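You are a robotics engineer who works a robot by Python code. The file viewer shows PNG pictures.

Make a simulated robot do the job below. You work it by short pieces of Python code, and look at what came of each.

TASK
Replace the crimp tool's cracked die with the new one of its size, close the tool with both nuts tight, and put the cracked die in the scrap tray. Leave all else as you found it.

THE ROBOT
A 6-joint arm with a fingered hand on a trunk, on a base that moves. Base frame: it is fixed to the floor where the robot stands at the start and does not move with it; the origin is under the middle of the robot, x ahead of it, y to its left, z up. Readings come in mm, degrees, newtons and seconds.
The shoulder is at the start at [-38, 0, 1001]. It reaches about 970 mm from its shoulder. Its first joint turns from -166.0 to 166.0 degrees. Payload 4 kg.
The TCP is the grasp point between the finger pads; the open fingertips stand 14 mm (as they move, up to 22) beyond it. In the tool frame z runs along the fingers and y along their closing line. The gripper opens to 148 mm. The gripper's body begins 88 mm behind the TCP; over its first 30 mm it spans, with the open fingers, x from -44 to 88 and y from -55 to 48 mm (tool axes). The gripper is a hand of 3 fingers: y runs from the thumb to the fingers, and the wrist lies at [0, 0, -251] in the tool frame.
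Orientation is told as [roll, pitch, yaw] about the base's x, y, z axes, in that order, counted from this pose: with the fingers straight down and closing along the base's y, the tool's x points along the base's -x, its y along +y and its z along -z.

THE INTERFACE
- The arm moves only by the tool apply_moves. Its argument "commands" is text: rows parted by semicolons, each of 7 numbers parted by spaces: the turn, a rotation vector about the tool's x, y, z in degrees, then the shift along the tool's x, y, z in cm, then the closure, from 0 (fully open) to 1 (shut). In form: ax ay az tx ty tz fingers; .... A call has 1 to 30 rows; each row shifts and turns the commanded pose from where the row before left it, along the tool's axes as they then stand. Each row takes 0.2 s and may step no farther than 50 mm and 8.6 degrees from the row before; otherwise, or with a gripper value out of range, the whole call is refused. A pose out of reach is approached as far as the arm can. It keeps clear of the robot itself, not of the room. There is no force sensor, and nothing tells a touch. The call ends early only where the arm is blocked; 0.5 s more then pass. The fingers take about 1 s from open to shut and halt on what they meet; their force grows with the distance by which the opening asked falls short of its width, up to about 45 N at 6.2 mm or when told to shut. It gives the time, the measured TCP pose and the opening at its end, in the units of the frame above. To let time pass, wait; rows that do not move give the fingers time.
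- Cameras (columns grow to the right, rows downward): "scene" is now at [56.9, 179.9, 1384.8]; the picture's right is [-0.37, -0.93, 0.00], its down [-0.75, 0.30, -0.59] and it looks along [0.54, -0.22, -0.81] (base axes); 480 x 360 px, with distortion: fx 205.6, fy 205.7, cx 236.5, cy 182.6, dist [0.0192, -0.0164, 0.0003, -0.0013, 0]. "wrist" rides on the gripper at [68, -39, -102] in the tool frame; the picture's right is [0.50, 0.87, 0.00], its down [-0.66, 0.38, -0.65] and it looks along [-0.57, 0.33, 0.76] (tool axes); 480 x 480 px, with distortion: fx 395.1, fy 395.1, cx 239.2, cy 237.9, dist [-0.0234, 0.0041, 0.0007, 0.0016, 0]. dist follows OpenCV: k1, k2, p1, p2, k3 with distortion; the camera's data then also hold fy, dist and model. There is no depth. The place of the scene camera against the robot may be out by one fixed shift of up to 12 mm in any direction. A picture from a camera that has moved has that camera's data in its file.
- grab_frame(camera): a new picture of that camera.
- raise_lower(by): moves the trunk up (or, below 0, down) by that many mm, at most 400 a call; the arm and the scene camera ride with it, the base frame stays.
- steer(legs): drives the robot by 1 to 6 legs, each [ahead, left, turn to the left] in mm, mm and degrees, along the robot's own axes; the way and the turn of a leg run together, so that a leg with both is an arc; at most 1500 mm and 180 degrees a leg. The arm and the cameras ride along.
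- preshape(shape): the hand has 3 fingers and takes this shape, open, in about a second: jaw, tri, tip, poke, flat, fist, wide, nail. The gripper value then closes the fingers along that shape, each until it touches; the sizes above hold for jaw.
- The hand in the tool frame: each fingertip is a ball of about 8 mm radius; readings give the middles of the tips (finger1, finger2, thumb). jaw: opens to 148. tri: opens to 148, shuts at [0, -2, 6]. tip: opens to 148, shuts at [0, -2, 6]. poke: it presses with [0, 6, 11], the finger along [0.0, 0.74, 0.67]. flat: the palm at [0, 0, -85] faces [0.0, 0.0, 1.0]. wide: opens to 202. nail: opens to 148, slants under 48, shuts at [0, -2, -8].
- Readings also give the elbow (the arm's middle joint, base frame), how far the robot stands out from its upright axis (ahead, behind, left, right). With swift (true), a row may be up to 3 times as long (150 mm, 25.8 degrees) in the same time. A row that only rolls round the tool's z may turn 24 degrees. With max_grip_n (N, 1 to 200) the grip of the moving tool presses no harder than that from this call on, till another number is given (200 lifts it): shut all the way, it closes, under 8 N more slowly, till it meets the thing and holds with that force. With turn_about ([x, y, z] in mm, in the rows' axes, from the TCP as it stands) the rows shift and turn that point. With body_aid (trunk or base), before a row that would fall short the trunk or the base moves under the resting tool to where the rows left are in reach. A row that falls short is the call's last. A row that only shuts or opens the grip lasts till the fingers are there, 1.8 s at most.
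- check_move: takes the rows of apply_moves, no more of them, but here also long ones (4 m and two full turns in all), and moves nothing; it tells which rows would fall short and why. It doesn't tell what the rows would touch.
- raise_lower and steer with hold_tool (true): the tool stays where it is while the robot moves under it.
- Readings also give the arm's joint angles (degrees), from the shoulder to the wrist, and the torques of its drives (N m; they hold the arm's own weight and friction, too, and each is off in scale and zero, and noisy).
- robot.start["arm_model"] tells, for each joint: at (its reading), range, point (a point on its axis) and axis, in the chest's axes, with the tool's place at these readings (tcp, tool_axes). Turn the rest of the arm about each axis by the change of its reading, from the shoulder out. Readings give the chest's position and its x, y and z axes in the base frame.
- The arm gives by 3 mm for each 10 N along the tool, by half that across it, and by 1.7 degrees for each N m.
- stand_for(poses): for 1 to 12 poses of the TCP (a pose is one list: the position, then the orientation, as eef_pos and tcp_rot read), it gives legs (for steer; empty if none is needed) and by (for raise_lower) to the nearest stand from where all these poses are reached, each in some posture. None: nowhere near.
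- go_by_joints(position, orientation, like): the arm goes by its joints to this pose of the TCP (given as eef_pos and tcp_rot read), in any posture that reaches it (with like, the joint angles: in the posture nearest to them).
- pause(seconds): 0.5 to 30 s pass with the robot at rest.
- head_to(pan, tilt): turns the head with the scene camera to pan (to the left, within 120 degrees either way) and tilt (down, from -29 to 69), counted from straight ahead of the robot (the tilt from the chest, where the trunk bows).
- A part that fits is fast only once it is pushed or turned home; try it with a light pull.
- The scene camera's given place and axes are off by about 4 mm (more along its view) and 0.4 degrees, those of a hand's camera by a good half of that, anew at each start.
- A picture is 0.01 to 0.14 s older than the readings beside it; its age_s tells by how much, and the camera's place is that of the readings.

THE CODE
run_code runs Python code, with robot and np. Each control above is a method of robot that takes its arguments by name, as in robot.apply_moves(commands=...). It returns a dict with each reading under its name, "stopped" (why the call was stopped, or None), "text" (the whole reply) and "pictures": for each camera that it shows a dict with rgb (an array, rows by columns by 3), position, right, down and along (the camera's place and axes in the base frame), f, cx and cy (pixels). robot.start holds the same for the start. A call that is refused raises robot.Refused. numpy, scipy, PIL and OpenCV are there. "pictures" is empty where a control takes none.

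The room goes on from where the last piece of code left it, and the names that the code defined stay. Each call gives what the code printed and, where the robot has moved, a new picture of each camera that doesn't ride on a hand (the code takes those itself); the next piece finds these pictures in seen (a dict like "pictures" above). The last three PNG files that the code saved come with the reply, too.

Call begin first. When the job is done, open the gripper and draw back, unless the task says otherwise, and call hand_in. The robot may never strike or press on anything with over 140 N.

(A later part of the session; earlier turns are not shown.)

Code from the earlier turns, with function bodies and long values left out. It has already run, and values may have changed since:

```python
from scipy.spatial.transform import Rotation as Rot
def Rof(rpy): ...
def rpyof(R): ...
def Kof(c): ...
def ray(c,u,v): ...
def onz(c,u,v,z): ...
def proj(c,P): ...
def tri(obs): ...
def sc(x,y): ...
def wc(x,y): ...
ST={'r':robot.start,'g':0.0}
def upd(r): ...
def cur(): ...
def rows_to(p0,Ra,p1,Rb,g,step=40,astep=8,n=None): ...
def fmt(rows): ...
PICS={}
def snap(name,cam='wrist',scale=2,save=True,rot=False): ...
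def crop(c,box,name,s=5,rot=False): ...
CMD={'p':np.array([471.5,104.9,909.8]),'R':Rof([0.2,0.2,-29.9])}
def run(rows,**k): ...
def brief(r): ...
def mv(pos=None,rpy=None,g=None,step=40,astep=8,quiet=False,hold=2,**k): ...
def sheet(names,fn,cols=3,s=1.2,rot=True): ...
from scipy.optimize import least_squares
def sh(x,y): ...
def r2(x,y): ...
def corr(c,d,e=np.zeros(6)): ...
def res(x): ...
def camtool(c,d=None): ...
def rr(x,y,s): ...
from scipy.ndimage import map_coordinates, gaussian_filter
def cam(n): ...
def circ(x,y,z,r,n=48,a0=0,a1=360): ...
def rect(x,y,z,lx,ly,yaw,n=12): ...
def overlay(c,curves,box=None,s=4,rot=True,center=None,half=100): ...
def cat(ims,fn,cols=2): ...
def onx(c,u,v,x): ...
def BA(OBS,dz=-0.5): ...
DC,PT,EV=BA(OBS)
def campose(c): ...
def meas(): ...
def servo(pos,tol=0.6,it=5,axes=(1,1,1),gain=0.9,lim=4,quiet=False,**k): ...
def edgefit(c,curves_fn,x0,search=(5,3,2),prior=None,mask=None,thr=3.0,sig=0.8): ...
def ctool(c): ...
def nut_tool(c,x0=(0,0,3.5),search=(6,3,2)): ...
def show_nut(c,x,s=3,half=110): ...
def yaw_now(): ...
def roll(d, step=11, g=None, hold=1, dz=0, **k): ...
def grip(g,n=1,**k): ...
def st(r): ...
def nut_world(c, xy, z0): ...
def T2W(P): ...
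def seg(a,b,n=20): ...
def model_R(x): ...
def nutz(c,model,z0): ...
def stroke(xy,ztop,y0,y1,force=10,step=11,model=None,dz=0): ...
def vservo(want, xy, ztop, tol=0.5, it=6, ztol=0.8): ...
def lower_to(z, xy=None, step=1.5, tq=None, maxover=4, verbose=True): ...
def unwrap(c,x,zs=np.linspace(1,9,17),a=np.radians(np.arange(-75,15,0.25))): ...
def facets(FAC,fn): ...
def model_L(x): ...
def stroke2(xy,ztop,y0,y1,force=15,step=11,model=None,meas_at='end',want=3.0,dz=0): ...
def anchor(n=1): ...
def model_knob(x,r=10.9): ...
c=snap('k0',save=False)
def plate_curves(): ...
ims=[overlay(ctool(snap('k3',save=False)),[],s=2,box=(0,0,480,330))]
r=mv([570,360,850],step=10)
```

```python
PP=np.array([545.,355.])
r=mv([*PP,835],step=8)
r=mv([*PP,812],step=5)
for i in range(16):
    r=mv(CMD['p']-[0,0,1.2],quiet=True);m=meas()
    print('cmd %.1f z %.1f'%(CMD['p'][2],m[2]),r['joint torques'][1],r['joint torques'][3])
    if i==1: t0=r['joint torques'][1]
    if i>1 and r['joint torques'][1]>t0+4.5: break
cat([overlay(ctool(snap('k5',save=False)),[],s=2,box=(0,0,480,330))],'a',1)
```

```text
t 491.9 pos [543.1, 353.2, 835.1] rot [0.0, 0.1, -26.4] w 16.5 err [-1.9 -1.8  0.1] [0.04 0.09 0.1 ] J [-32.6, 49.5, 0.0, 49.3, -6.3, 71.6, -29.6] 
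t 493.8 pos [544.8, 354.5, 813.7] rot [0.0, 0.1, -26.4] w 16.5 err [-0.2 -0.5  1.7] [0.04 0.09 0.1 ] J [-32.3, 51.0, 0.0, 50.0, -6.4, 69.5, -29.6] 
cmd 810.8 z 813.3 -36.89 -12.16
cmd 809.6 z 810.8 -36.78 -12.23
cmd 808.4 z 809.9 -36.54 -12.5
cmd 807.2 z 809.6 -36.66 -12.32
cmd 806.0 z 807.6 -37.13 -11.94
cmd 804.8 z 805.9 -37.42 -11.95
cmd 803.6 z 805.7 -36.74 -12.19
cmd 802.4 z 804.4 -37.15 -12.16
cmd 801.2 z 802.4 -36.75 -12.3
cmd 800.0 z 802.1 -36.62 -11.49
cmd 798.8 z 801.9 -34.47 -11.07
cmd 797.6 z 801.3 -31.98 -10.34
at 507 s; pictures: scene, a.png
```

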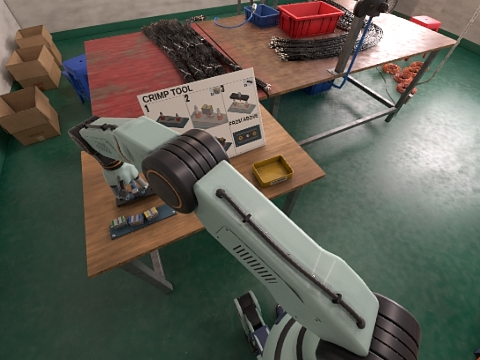

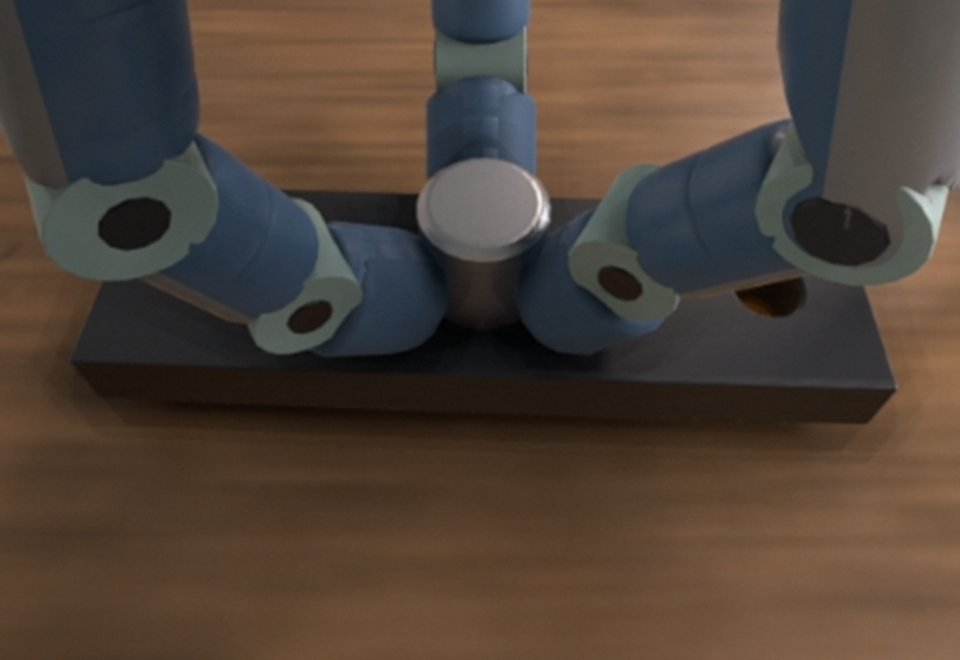

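```python
r=grip(0.77,3);st(r)
ims=[overlay(ctool(snap('k6',save=False)),[],s=2,box=(0,0,480,330))]
r=mv(CMD['p']+[0,0,35],step=6,hold=3)
ims.append(overlay(ctool(snap('k7',save=False)),[],s=2,box=(0,0,480,330)))
cat(ims,'a')
r=mv([530,340,880],g=0.2,step=20)
r=mv([503.4,103.35,880],step=30)
r=mv([503.4,103.35,846],step=10,g=0.0,hold=4)
nm=[]
for yaw in (-26.5,33.5,-86.5,-146.5,-206.5):
    roll(((yaw-yaw_now()+180)%360-180),step=20,hold=4)
    snap('d%d'%yaw,save=False);nm.append('d%d'%yaw);brief(ST['r'])
cat([overlay(corr(PICS[n],DC),[],s=2.5 if 0 else 2,center=[503.4,103.35,795],half=(190,140)) for n in nm],'b',2)
```

```text
yaw -26.4 cmd -26.5 [544.3, 355.1, 798.9] w 30.9 T [-2.14, -31.29, 0.58, -8.56, 0.28, 0.12, -0.09] tips [ 16.3   8.7   4.3 -17.1  10.3   4.4  -0.4 -20.4   3.9]
t 510.6 pos [543.9, 354.3, 834.6] rot [0.1, 0.0, -26.4] w 32.9 err [-1.1 -0.7  2. ] [ 0.09 -0.04  0.1 ] J [-32.6, 49.7, 0.0, 49.5, -6.3, 71.4, -29.5] 
t 511.7 pos [530.4, 339.0, 881.0] rot [0.1, 0.0, -26.4] w 115.1 err [ 0.4 -1.   1. ] [ 0.09 -0.04  0.1 ] J [-32.5, 42.6, 0.0, 55.3, -6.3, 72.5, -29.7] 
t 514.0 pos [501.9, 99.0, 880.8] rot [0.1, 0.1, -26.3] w 115.0 err [-1.5  -4.35  0.8 ] [0.13 0.05 0.2 ] J [-11.1, 22.8, 0.0, 89.7, -2.5, 56.5, -51.4] 
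t 515.6 pos [501.1, 101.9, 846.1] rot [0.1, 0.0, -26.4] w 147.9 err [-2.3  -1.45  0.1 ] [ 0.09 -0.04  0.1 ] J [-11.3, 25.4, 0.0, 91.3, -2.7, 52.2, -51.0] 
t 516.7 pos [501.1, 101.9, 846.1] rot [0.1, 0.0, -26.4] w 147.9 err [-2.3  -1.45  0.1 ] [ 0.09 -0.04  0.1 ] J [-11.3, 25.4, 0.0, 91.3, -2.7, 52.3, -50.9] 
t 518.2 pos [504.3, 102.7, 845.8] rot [0.2, 0.0, 33.8] w 147.9 err [ 0.9  -0.65 -0.2 ] [0.17 0.11 0.3 ] J [-11.3, 25.7, 0.0, 90.8, -2.6, 52.6, -111.1] 
t 520.5 pos [504.9, 101.9, 847.3] rot [-0.1, -0.1, -86.4] w 147.9 err [ 1.5  -1.45  1.3 ] [-0.11  0.09  0.1 ] J [-11.3, 25.6, 0.0, 90.8, -2.9, 52.6, 9.2] 
t 522.0 pos [504.5, 100.6, 847.5] rot [-0.1, -0.2, -146.1] w 147.9 err [ 1.1  -2.75  1.5 ] [-0.03  0.22  0.4 ] J [-11.2, 25.6, 0.0, 90.8, -2.8, 52.7, 68.9] 
t 523.7 pos [503.4, 101.4, 846.6] rot [-0.1, 0.1, 153.7] w 147.9 err [-0.   -1.95  0.6 ] [ 0.05 -0.13  0.2 ] J [-11.3, 25.6, 0.0, 91.1, -2.7, 52.1, 129.0]
at 524 s; pictures: scene, a.png, b.png
```

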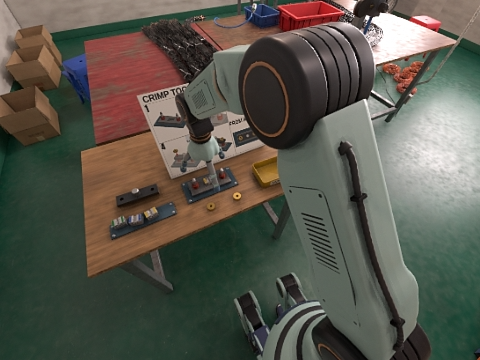

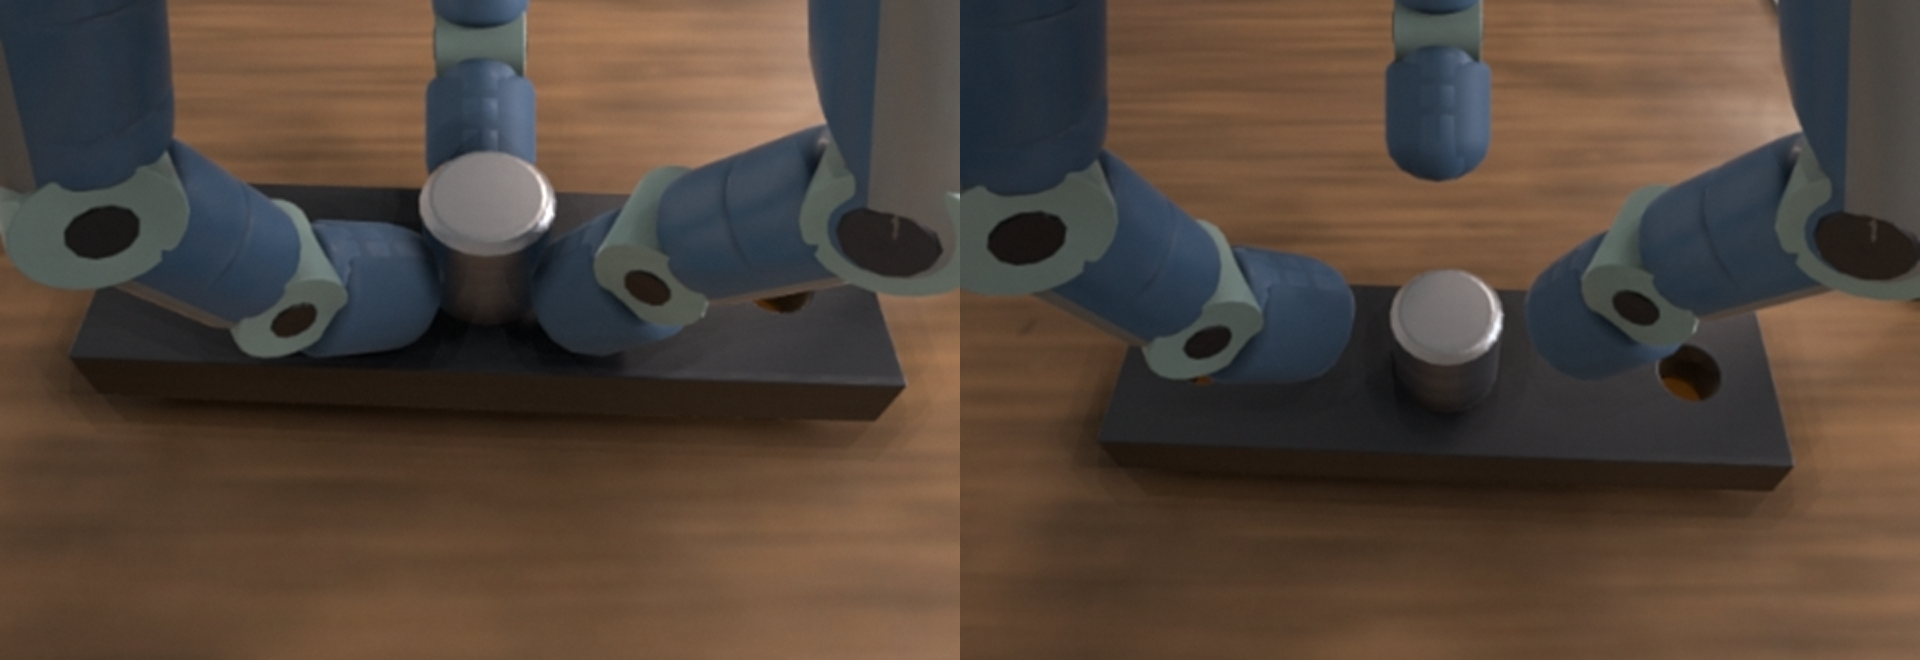

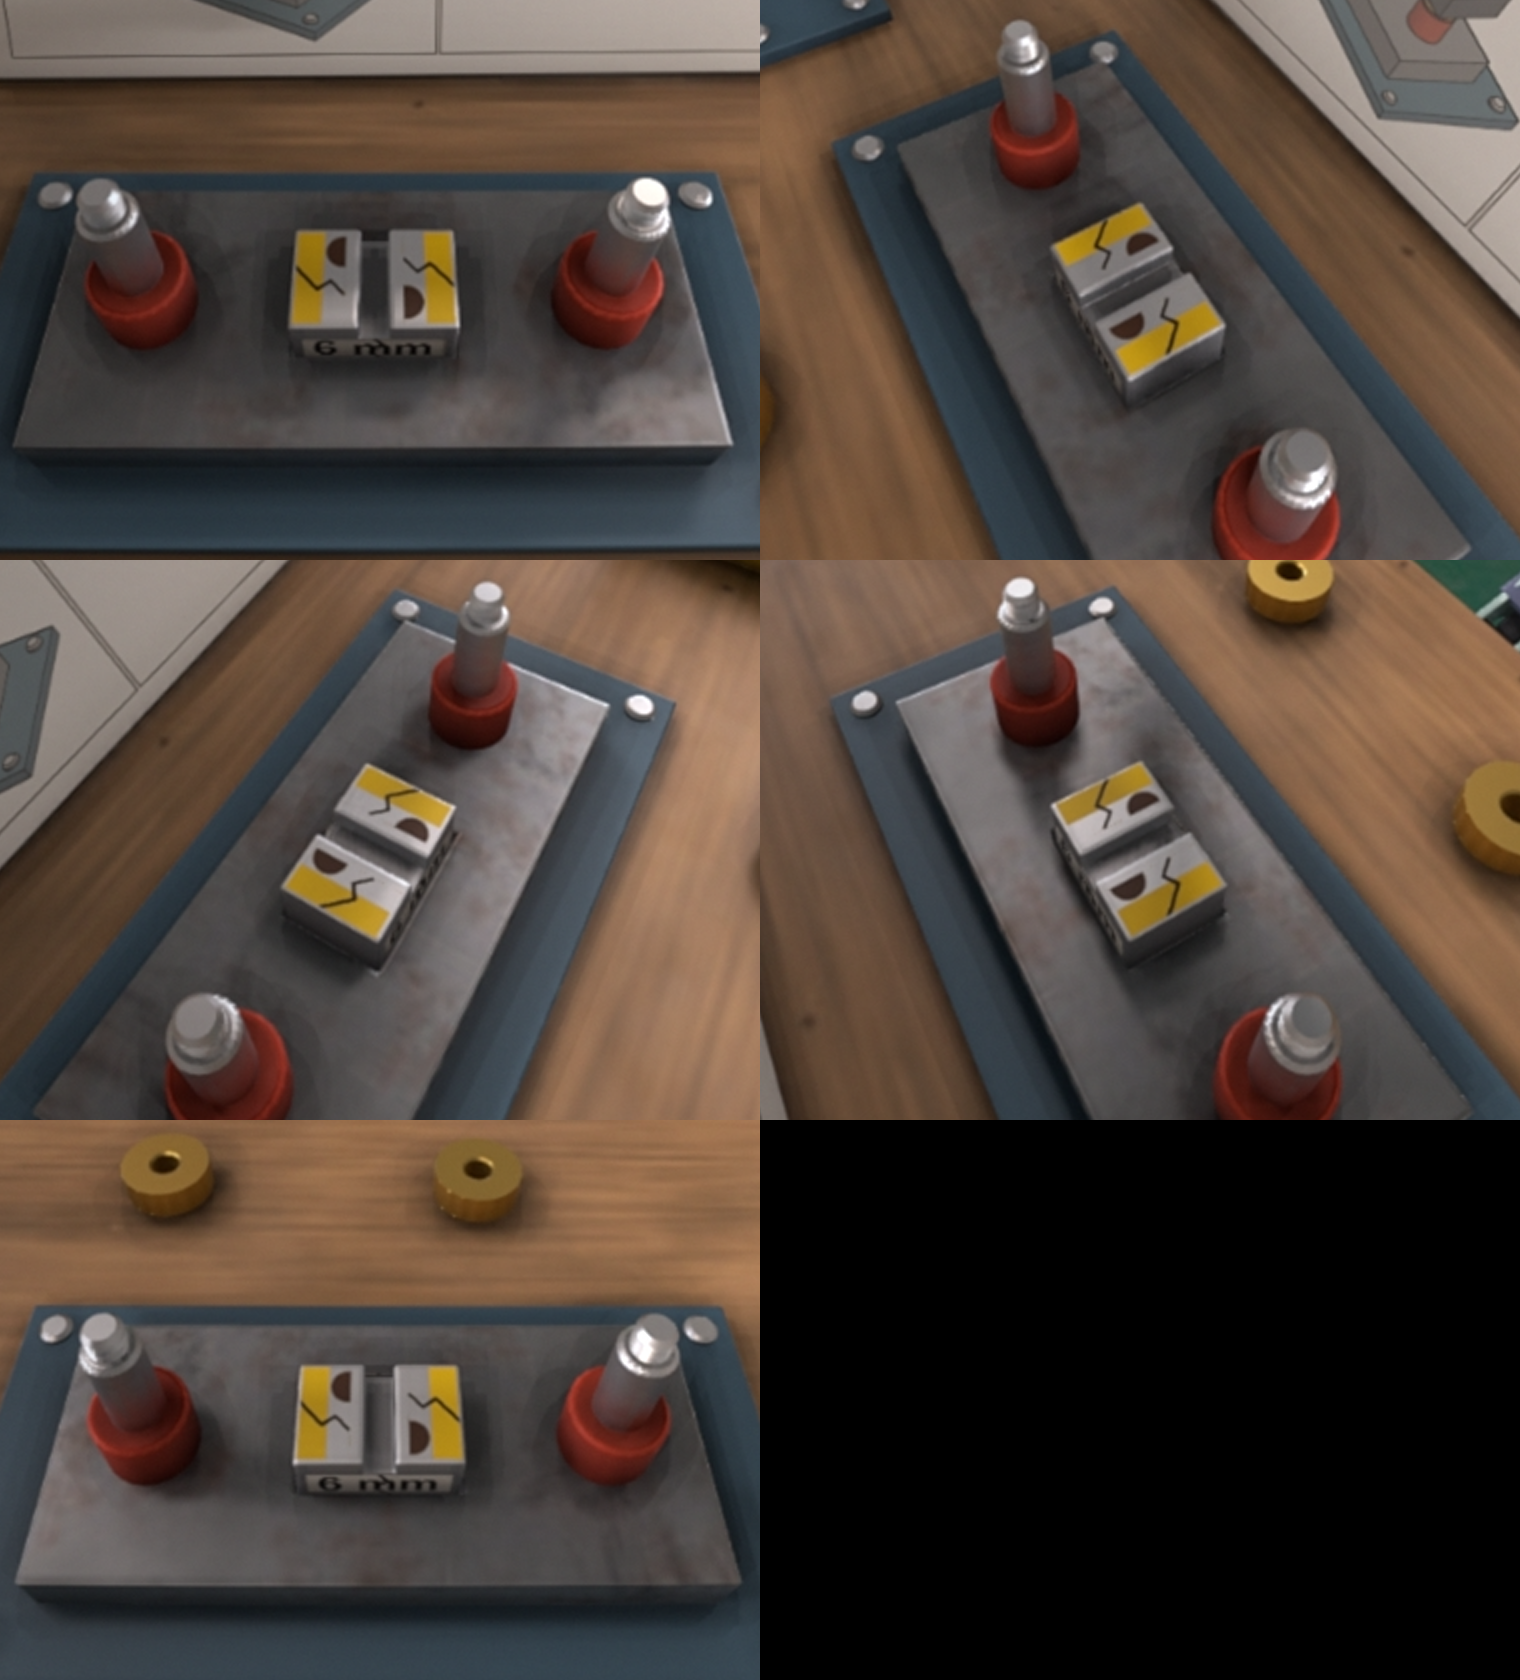

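```python
def find_edges(c,img,cvs,sr,thr=3.0):
    T=[];N=[];ok=[]
    for cv in cvs:
        uv=proj(c,cv);t=np.gradient(uv,axis=0);t/=np.linalg.norm(t,axis=1,keepdims=True)+1e-9;n=np.c_[-t[:,1],t[:,0]]
        ds=np.arange(-sr-.5,sr+.51,.25)
        Q=uv[:,None]+ds[None,:,None]*n[:,None]
        pr=np.stack([sum(map_coordinates(img[k],[Q[...,1]+o*t[:,1:2],Q[...,0]+o*t[:,0:1]],order=3,mode='nearest',prefilter=False) for o in (-1,0,1))/3 for k in range(3)],-1)
        g=np.linalg.norm(pr[:,4:]-pr[:,:-4],axis=-1);dd=ds[2:-2]
        j=g.argmax(1);good=(g.max(1)>thr)&(j>0)&(j<len(dd)-1)&(uv>3).all(1)&(uv<476).all(1)
        jj=np.clip(j,1,len(dd)-2);ii=np.arange(len(j));a,b,c_=g[ii,jj-1],g[ii,jj],g[ii,jj+1]
        sub=np.clip(0.5*(a-c_)/(a-2*b+c_-1e-9),-1,1)*0.25
        T.append(uv+(dd[j]+sub)[:,None]*n);N.append(n);ok.append(good)
    return np.vstack(T),np.vstack(N),np.concatenate(ok)
def prep(c,sig=0.5): return np.stack([gaussian_filter(c['rgb'][...,k].astype(float),sig) for k in range(3)])
def mvfit(cs,fn,x0,prior,search=(5,3,2,1.5),pp=(.6,.6,.6,.1,.1,.1),E0=None,thr=3.0):
    imgs=[prep(c) for c in cs];x0=np.array(x0,float);n=len(x0)
    y=np.r_[x0,np.zeros(6*len(cs)) if E0 is None else np.ravel(E0)]
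    for sr in search:
        cv=fn(y[:n]);ed=[find_edges(corr(c,DC,y[n+6*i:n+6*i+6]),imgs[i],cv,sr,thr) for i,c in enumerate(cs)]
        def f(y):
            P=np.vstack(fn(y[:n]));out=[]
            for i,c in enumerate(cs):
                T,N,ok=ed[i];out.append(((proj(corr(c,DC,y[n+6*i:n+6*i+6]),P)-T)*N).sum(1)[ok])
            e=np.concatenate(out);e=np.sign(e)*np.sqrt(0.25*np.log1p(e*e/0.25))
            return np.r_[e,(y[:n]-x0)/np.array(prior),(y[n:].reshape(-1,6)/np.array(pp)).ravel()*0.7]
        y=least_squares(f,y,x_scale='jac').x
    return y[:n],y[n:].reshape(-1,6)
def rsegs(x,y,z,lx,ly,yaw,n=16,m=1.5):
    cs=np.array([[-1,-1],[1,-1],[1,1],[-1,1],[-1,-1]])*[lx/2,ly/2];a=np.radians(yaw);Rm=np.array([[np.cos(a),-np.sin(a)],[np.sin(a),np.cos(a)]])
    out=[]
    for i in range(4):
        d=cs[i+1]-cs[i];d=d/np.linalg.norm(d)
        q=np.linspace(cs[i]+m*d,cs[i+1]-m*d,n)@Rm.T+[x,y];out.append(np.c_[q,np.full(n,z)])
    return out
def tool_model(x):
    cx,cy,th,zb,lx,ly,zbl,blx,bly,sp,zs,rs,zr,rr_,dx,dy,dth,zd,dlx,dly=x
    u=np.array([-np.sin(np.radians(th)),np.cos(np.radians(th))]);c0=np.array([cx,cy])
    cv=rsegs(cx,cy,zb,lx,ly,th,30)+rsegs(cx,cy,zbl,blx,bly,th,30)
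    for sg in (-1,1): cv+=[circ(*(c0+sg*sp*u),zs,rs,20),circ(*(c0+sg*sp*u),zr,rr_,30)]
    return cv+rsegs(dx,dy,zd,dlx,dly,dth,16)
x0=[503.4,103.35,3.53,778.2,64,149.5,763.3,94,194,52,826,3.2,793.5,11,503.4,103.35,3.53,792,24,36]
cs=[PICS[n] for n in nm]
X,E=mvfit(cs,tool_model,x0,[3,3,2,3,4,4,3,5,5,2,4,1,3,1,3,3,3,4,4,4],search=(7,5,3,2,1.5))
for k,v in zip('cx,cy,th,zb,lx,ly,zbl,blx,bly,sp,zs,rs,zr,rr,dx,dy,dth,zd,dlx,dly'.split(','),X): print(k,round(v,2),end='; ')
print();print(E)
cat([overlay(corr(cs[i],DC,E[i]),tool_model(X),s=4,center=[503.4,103.35,795],half=(200,130)) for i in (0,2)],'a',1)
```

```text
cx 504.17; cy 103.89; th 3.56; zb 778.45; lx 63.42; ly 149.3; zbl 764.22; blx 94.98; bly 194.71; sp 51.61; zs 825.69; rs 2.99; zr 793.8; rr 10.85; dx 504.13; dy 103.79; dth 3.6; zd 792.48; dlx 23.53; dly 35.73; 
[[-0.89 -0.52 -0.49 -0.01 -0.08  0.03]
 [ 1.39 -0.09  0.01  0.19 -0.1  -0.02]
 [-0.27 -0.75 -0.18 -0.11  0.01  0.05]
 [ 0.17  0.9  -0.38 -0.18 -0.03 -0.01]
 [-0.53  0.38  0.91 -0.1   0.01 -0.05]]
at 524 s; pictures: none, as the robot has not moved
```

View /workdir/runs/start0/a.png

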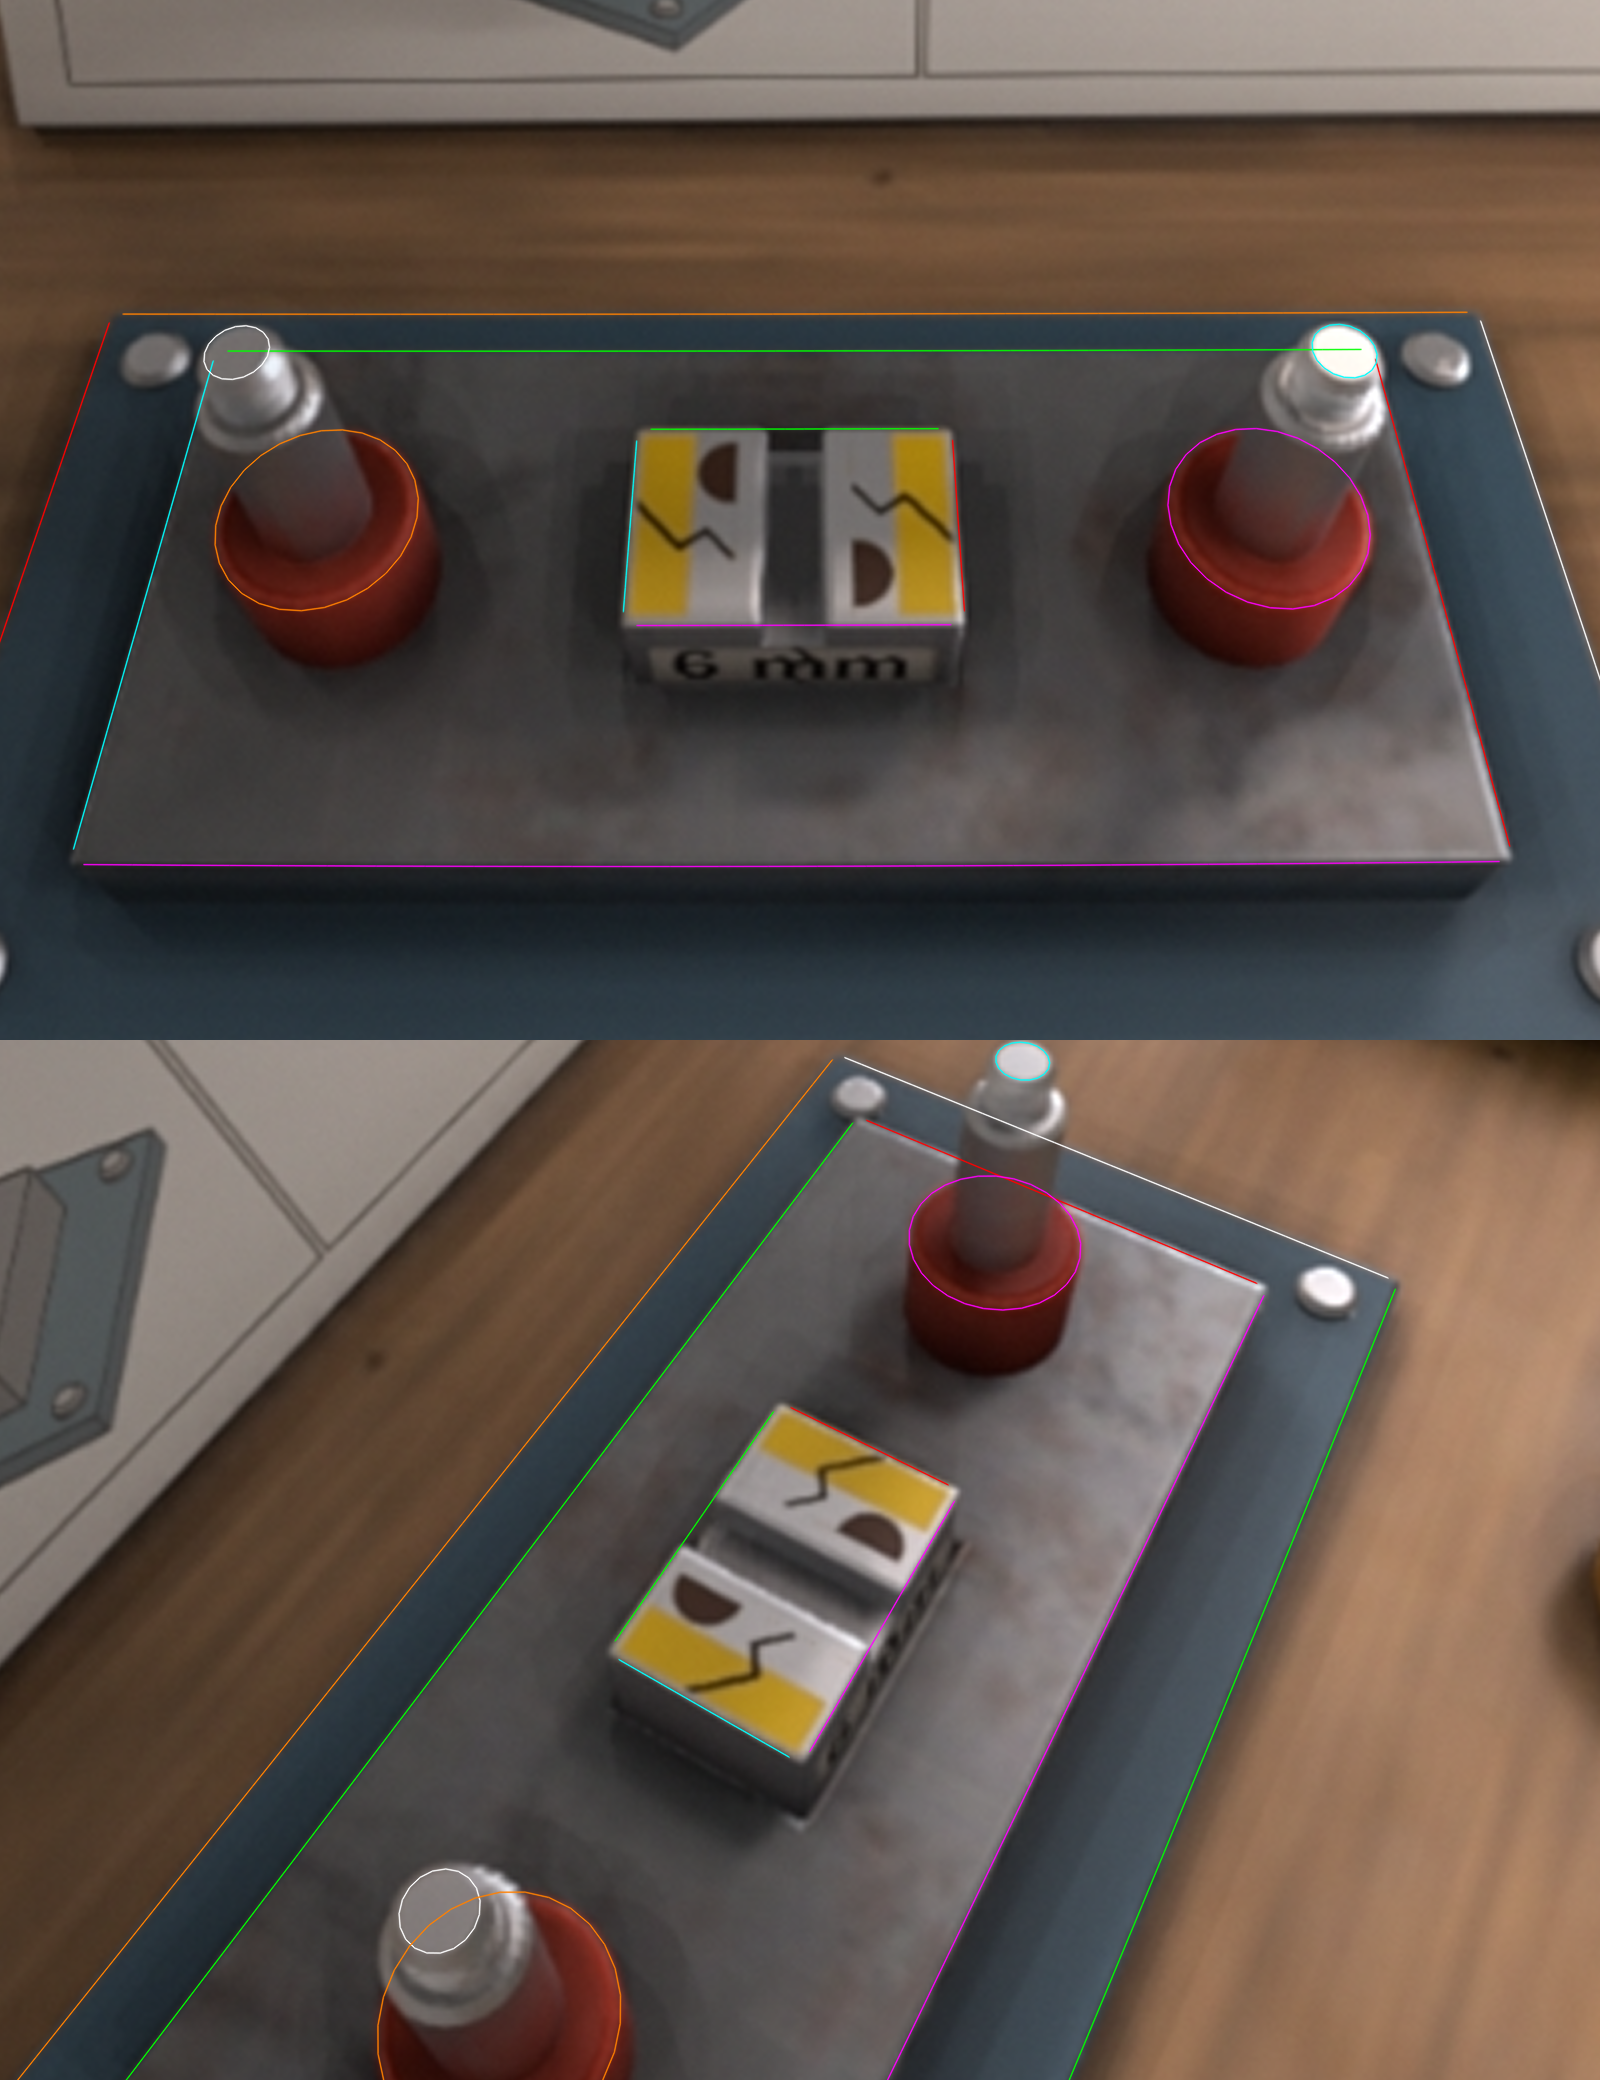

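```python
XT=X.copy()
C0=XT[:2].copy();TH=XT[2];TC=C0
ux=np.array([np.cos(np.radians(TH)),np.sin(np.radians(TH))]);uy=np.array([-ux[1],ux[0]])
STATIC=tool_model(XT)[:12]
def locate(c,extra=None,search=(6,4,2,1.5),curves=None):
    # pose of the tool (TCP) in the model's frame, from the edges of the fixed crimp tool
    cv=(STATIC if curves is None else curves)+(extra or [])
    c=dict(c);pc,Rc=campose(c);pm=(pc+c['tcp'][0])/2
    c['position']=c['position']+pm-pc;c['tcp']=(pm,Rc)
    x,E=mvfit([c],lambda x:cv,[0.],[1.],search=search,pp=(1.5,1.5,1.5,.12,.12,.12))
    c2=corr(c,DC,E[0])
    return pm+E[0][:3],Rot.from_rotvec(E[0][3:],degrees=True).as_matrix()@Rc,c2
def vgo(target,tol=0.45,ztol=0.6,it=6,extra=None,lim=2.5,verbose=True,loc=None):
    for i in range(it+1):
        c=snap('v',save=False);p_,R_,c2=(loc or locate)(c,extra)
        e=np.array(target)-p_
        if verbose: print('  at',p_,'e',e,'yaw %.2f'%rpyof(R_)[2])
        if (np.abs(e[:2]).max()<tol and abs(e[2])<ztol) or i==it: break
        mv(CMD['p']+0.85*np.clip(e,-lim,lim),quiet=True,hold=3)
    return p_,R_,c2
YD=TH-90
roll(YD-yaw_now() if yaw_now()<0 else (YD+360)-yaw_now(),step=20,hold=2)
G=np.r_[C0+6*ux,795.6]
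r=grip(0.66,2)
r=mv([G[0],G[1],846],[0,0,YD],hold=3)
DIEC=tool_model(XT)[12:]
p_,R_,c2=vgo([G[0],G[1],846],extra=DIEC,tol=0.8,ztol=2)
r=mv(CMD['p']-[0,0,32],step=6,hold=3);st(r)
p_,R_,c2=vgo([G[0],G[1],813],extra=DIEC,tol=0.6,ztol=2)
cat([overlay(c2,STATIC+DIEC,s=3)],'c',1)
```

```text
t 528.7 pos [510.4, 104.5, 847.4] rot [0.2, 0.2, -86.7] w 51.0 err [0.25 0.24 1.4 ] [ 0.21 -0.19 -0.26] J [-11.2, 26.3, 0.0, 89.6, -2.6, 52.9, 9.1] 
  at [510.18 103.75 847.7 ] e [-0.03  0.51 -1.7 ] yaw -86.54
t 530.6 pos [509.4, 102.6, 815.0] rot [0.2, 0.2, -86.7] w 51.0 err [-0.75 -1.66  1.  ] [ 0.21 -0.19 -0.26] J [-11.1, 28.8, 0.0, 91.0, -2.7, 49.0, 9.2] 
yaw -86.7 cmd -86.4 [509.4, 102.6, 815.0] w 51.0 T [-1.05, -25.55, 0.58, -8.32, 0.33, 0.1, -0.08] tips [ 28.9  16.5   6.6 -28.   16.3   5.7   0.1 -33.4   5.8]
  at [509.12 103.27 816.55] e [ 1.04  0.99 -3.55] yaw -86.53
  at [510.49 103.88 814.69] e [-0.34  0.38 -1.69] yaw -86.54
at 532 s; pictures: scene, c.png
```

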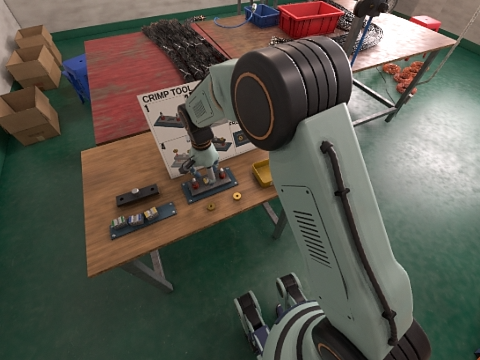

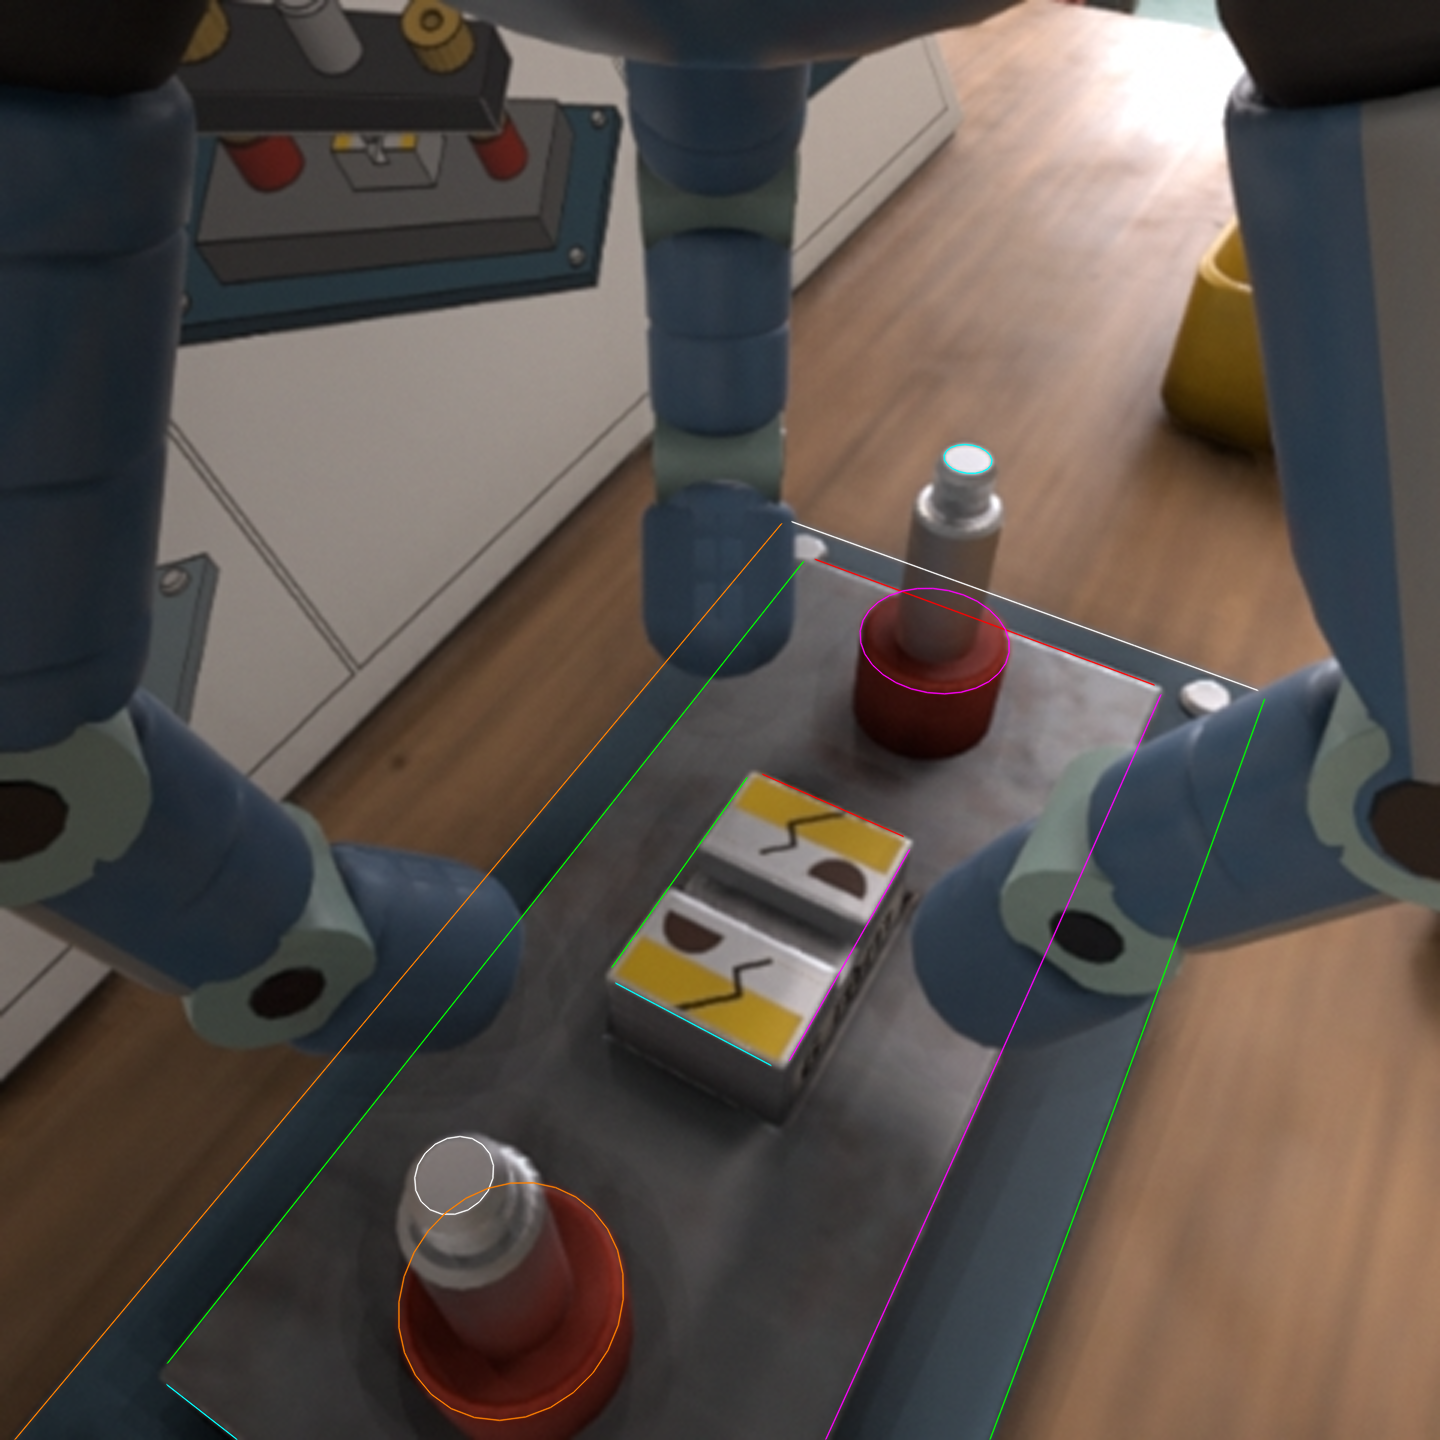

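```python
r=mv(CMD['p']-[0,0,16],step=4,hold=3);st(r)
p_,R_,c2=vgo([G[0],G[1],795.7],extra=DIEC,tol=0.6,ztol=0.5);st(ST['r'])
ims=[overlay(c2,[],s=3,center=np.r_[C0,792],half=130)]
r=grip(1.0,2,max_grip_n=7);st(r)
c=snap('e1',save=False);p_,R_,c2=locate(c);print(p_)
ims.append(overlay(c2,DIEC,s=3,center=np.r_[C0,792],half=130))
cat(ims,'c')
```

```text
t 533.0 pos [510.0, 105.3, 797.8] rot [0.2, 0.2, -86.7] w 51.0 err [-1.04  0.2   1.92] [ 0.21 -0.19 -0.26] J [-11.1, 30.6, 0.0, 91.2, -2.8, 47.0, 9.4] 
yaw -86.7 cmd -86.4 [510.0, 105.3, 797.8] w 51.0 T [-0.81, -26.2, 0.76, -7.83, 0.3, 0.04, -0.06] tips [ 28.9  16.5   6.6 -28.   16.3   5.7   0.1 -33.4   5.8]
  at [509.67 104.69 798.05] e [ 0.48 -0.43 -2.35] yaw -86.53
  at [510.62 104.34 797.13] e [-0.46 -0.08 -1.43] yaw -86.53
  at [510.65 104.39 796.04] e [-0.5  -0.13 -0.34] yaw -86.52
yaw -86.7 cmd -86.4 [510.3, 102.4, 794.2] w 51.2 T [-0.72, -24.63, 0.36, -7.13, 0.34, 0.09, -0.1] tips [ 28.9  16.5   6.6 -28.   16.3   5.7   0.1 -33.4   5.8]
yaw -86.7 cmd -86.4 [510.2, 102.4, 794.1] w 30.5 T [-0.65, -25.16, 0.33, -8.13, 0.21, 0.03, -0.14] tips [ 13.8  11.    4.2 -15.2  10.3   4.4   0.2 -24.4   5.6]
[510.46 104.36 795.89]
at 537 s; pictures: scene, c.png
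```

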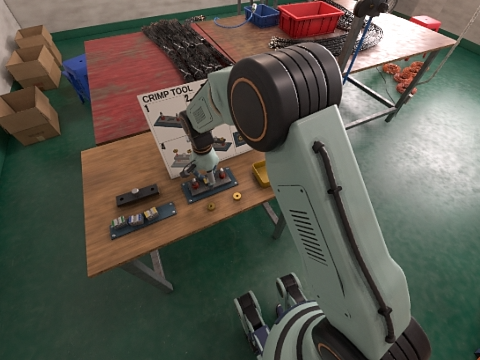

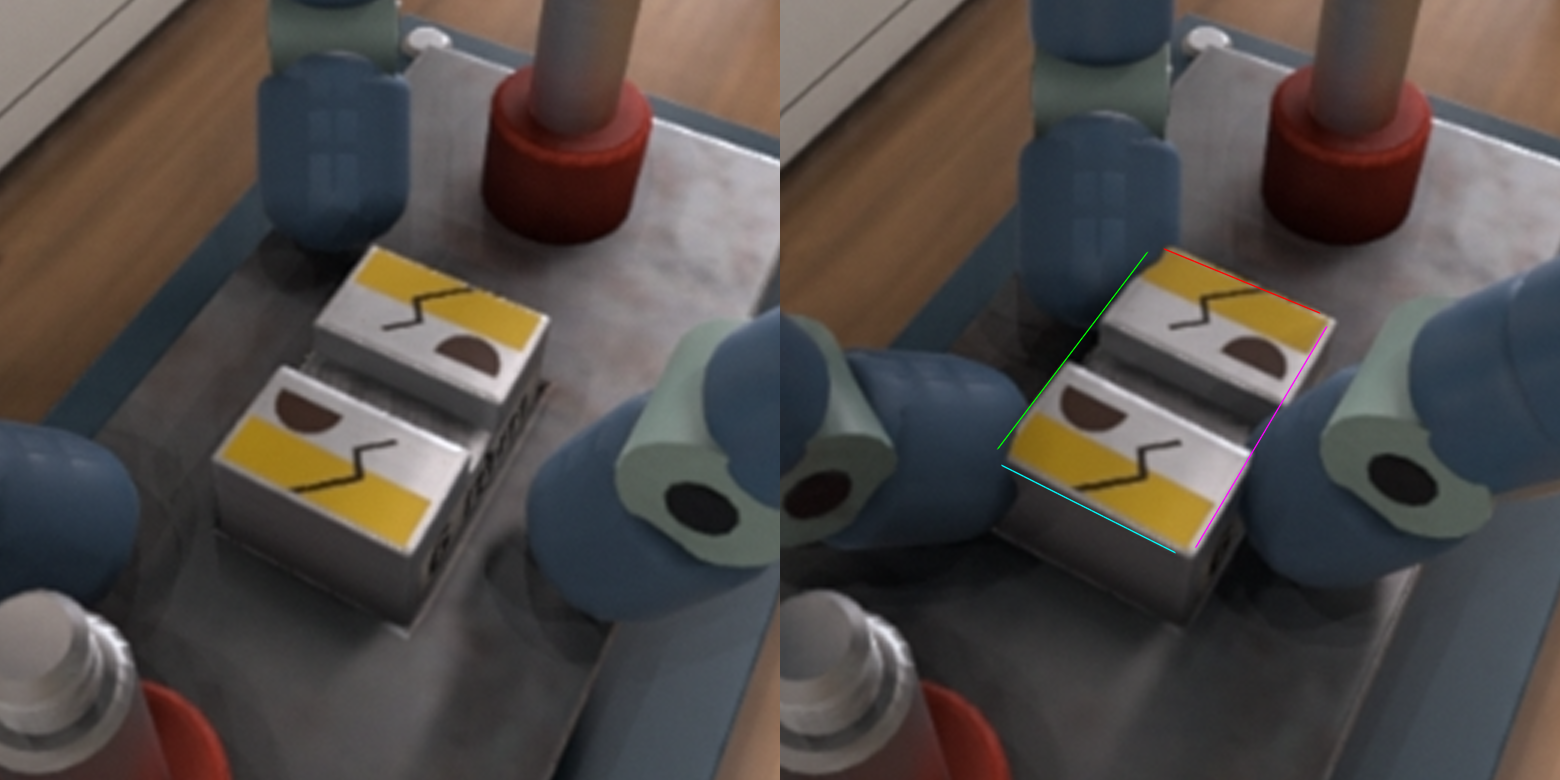

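```python
ims=[]
for i in range(6):
    r=mv(CMD['p']+[0,0,3],quiet=True,step=1.5);st(r)
    if i in (1,3,5): ims.append(overlay(ctool(snap('e2',save=False)),[],s=3,center=[0,-3,8],half=130))
    if r['joint torques'][1]<-36: break
cat(ims,'c')
```

```text
yaw -86.7 cmd -86.4 [509.3, 103.6, 796.9] w 29.7 T [-0.39, -27.02, 0.59, -8.51, 0.13, 0.07, -0.05] tips [ 13.1  10.8   4.1 -13.4  10.2   4.4   0.2 -24.4   5.6]
yaw -86.7 cmd -86.4 [510.5, 103.7, 797.8] w 29.7 T [-0.56, -26.68, 0.65, -8.79, 0.3, 0.01, -0.09] tips [ 12.6  11.3   2.9 -13.4  10.2   4.4   0.2 -24.4   5.6]
yaw -86.6 cmd -86.4 [509.9, 103.3, 802.9] w 29.5 T [-0.37, -27.56, 0.39, -9.0, 0.21, -0.21, -0.05] tips [ 12.6  11.3   2.9 -13.4  10.2   4.4   0.2 -24.4   5.6]
yaw -86.6 cmd -86.4 [510.7, 102.7, 805.6] w 29.5 T [-0.54, -26.46, 0.55, -9.53, 0.28, -0.18, -0.04] tips [ 12.   11.1   3.8 -13.4  10.2   4.4   0.2 -24.4   5.6]
yaw -86.7 cmd -86.4 [511.9, 103.7, 809.0] w 29.5 T [-0.9, -26.61, 0.66, -8.61, 0.28, 0.05, -0.08] tips [ 12.   11.1   3.8 -13.4  10.2   4.4   0.2 -24.4   5.6]
yaw -86.7 cmd -86.4 [510.4, 102.5, 811.7] w 29.6 T [-1.02, -26.55, 0.71, -8.88, 0.25, 0.15, -0.08] tips [ 12.2  10.4   2.7 -12.1   9.2   2.4   0.2 -24.4   5.6]
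at 543 s; pictures: scene, c.png
```

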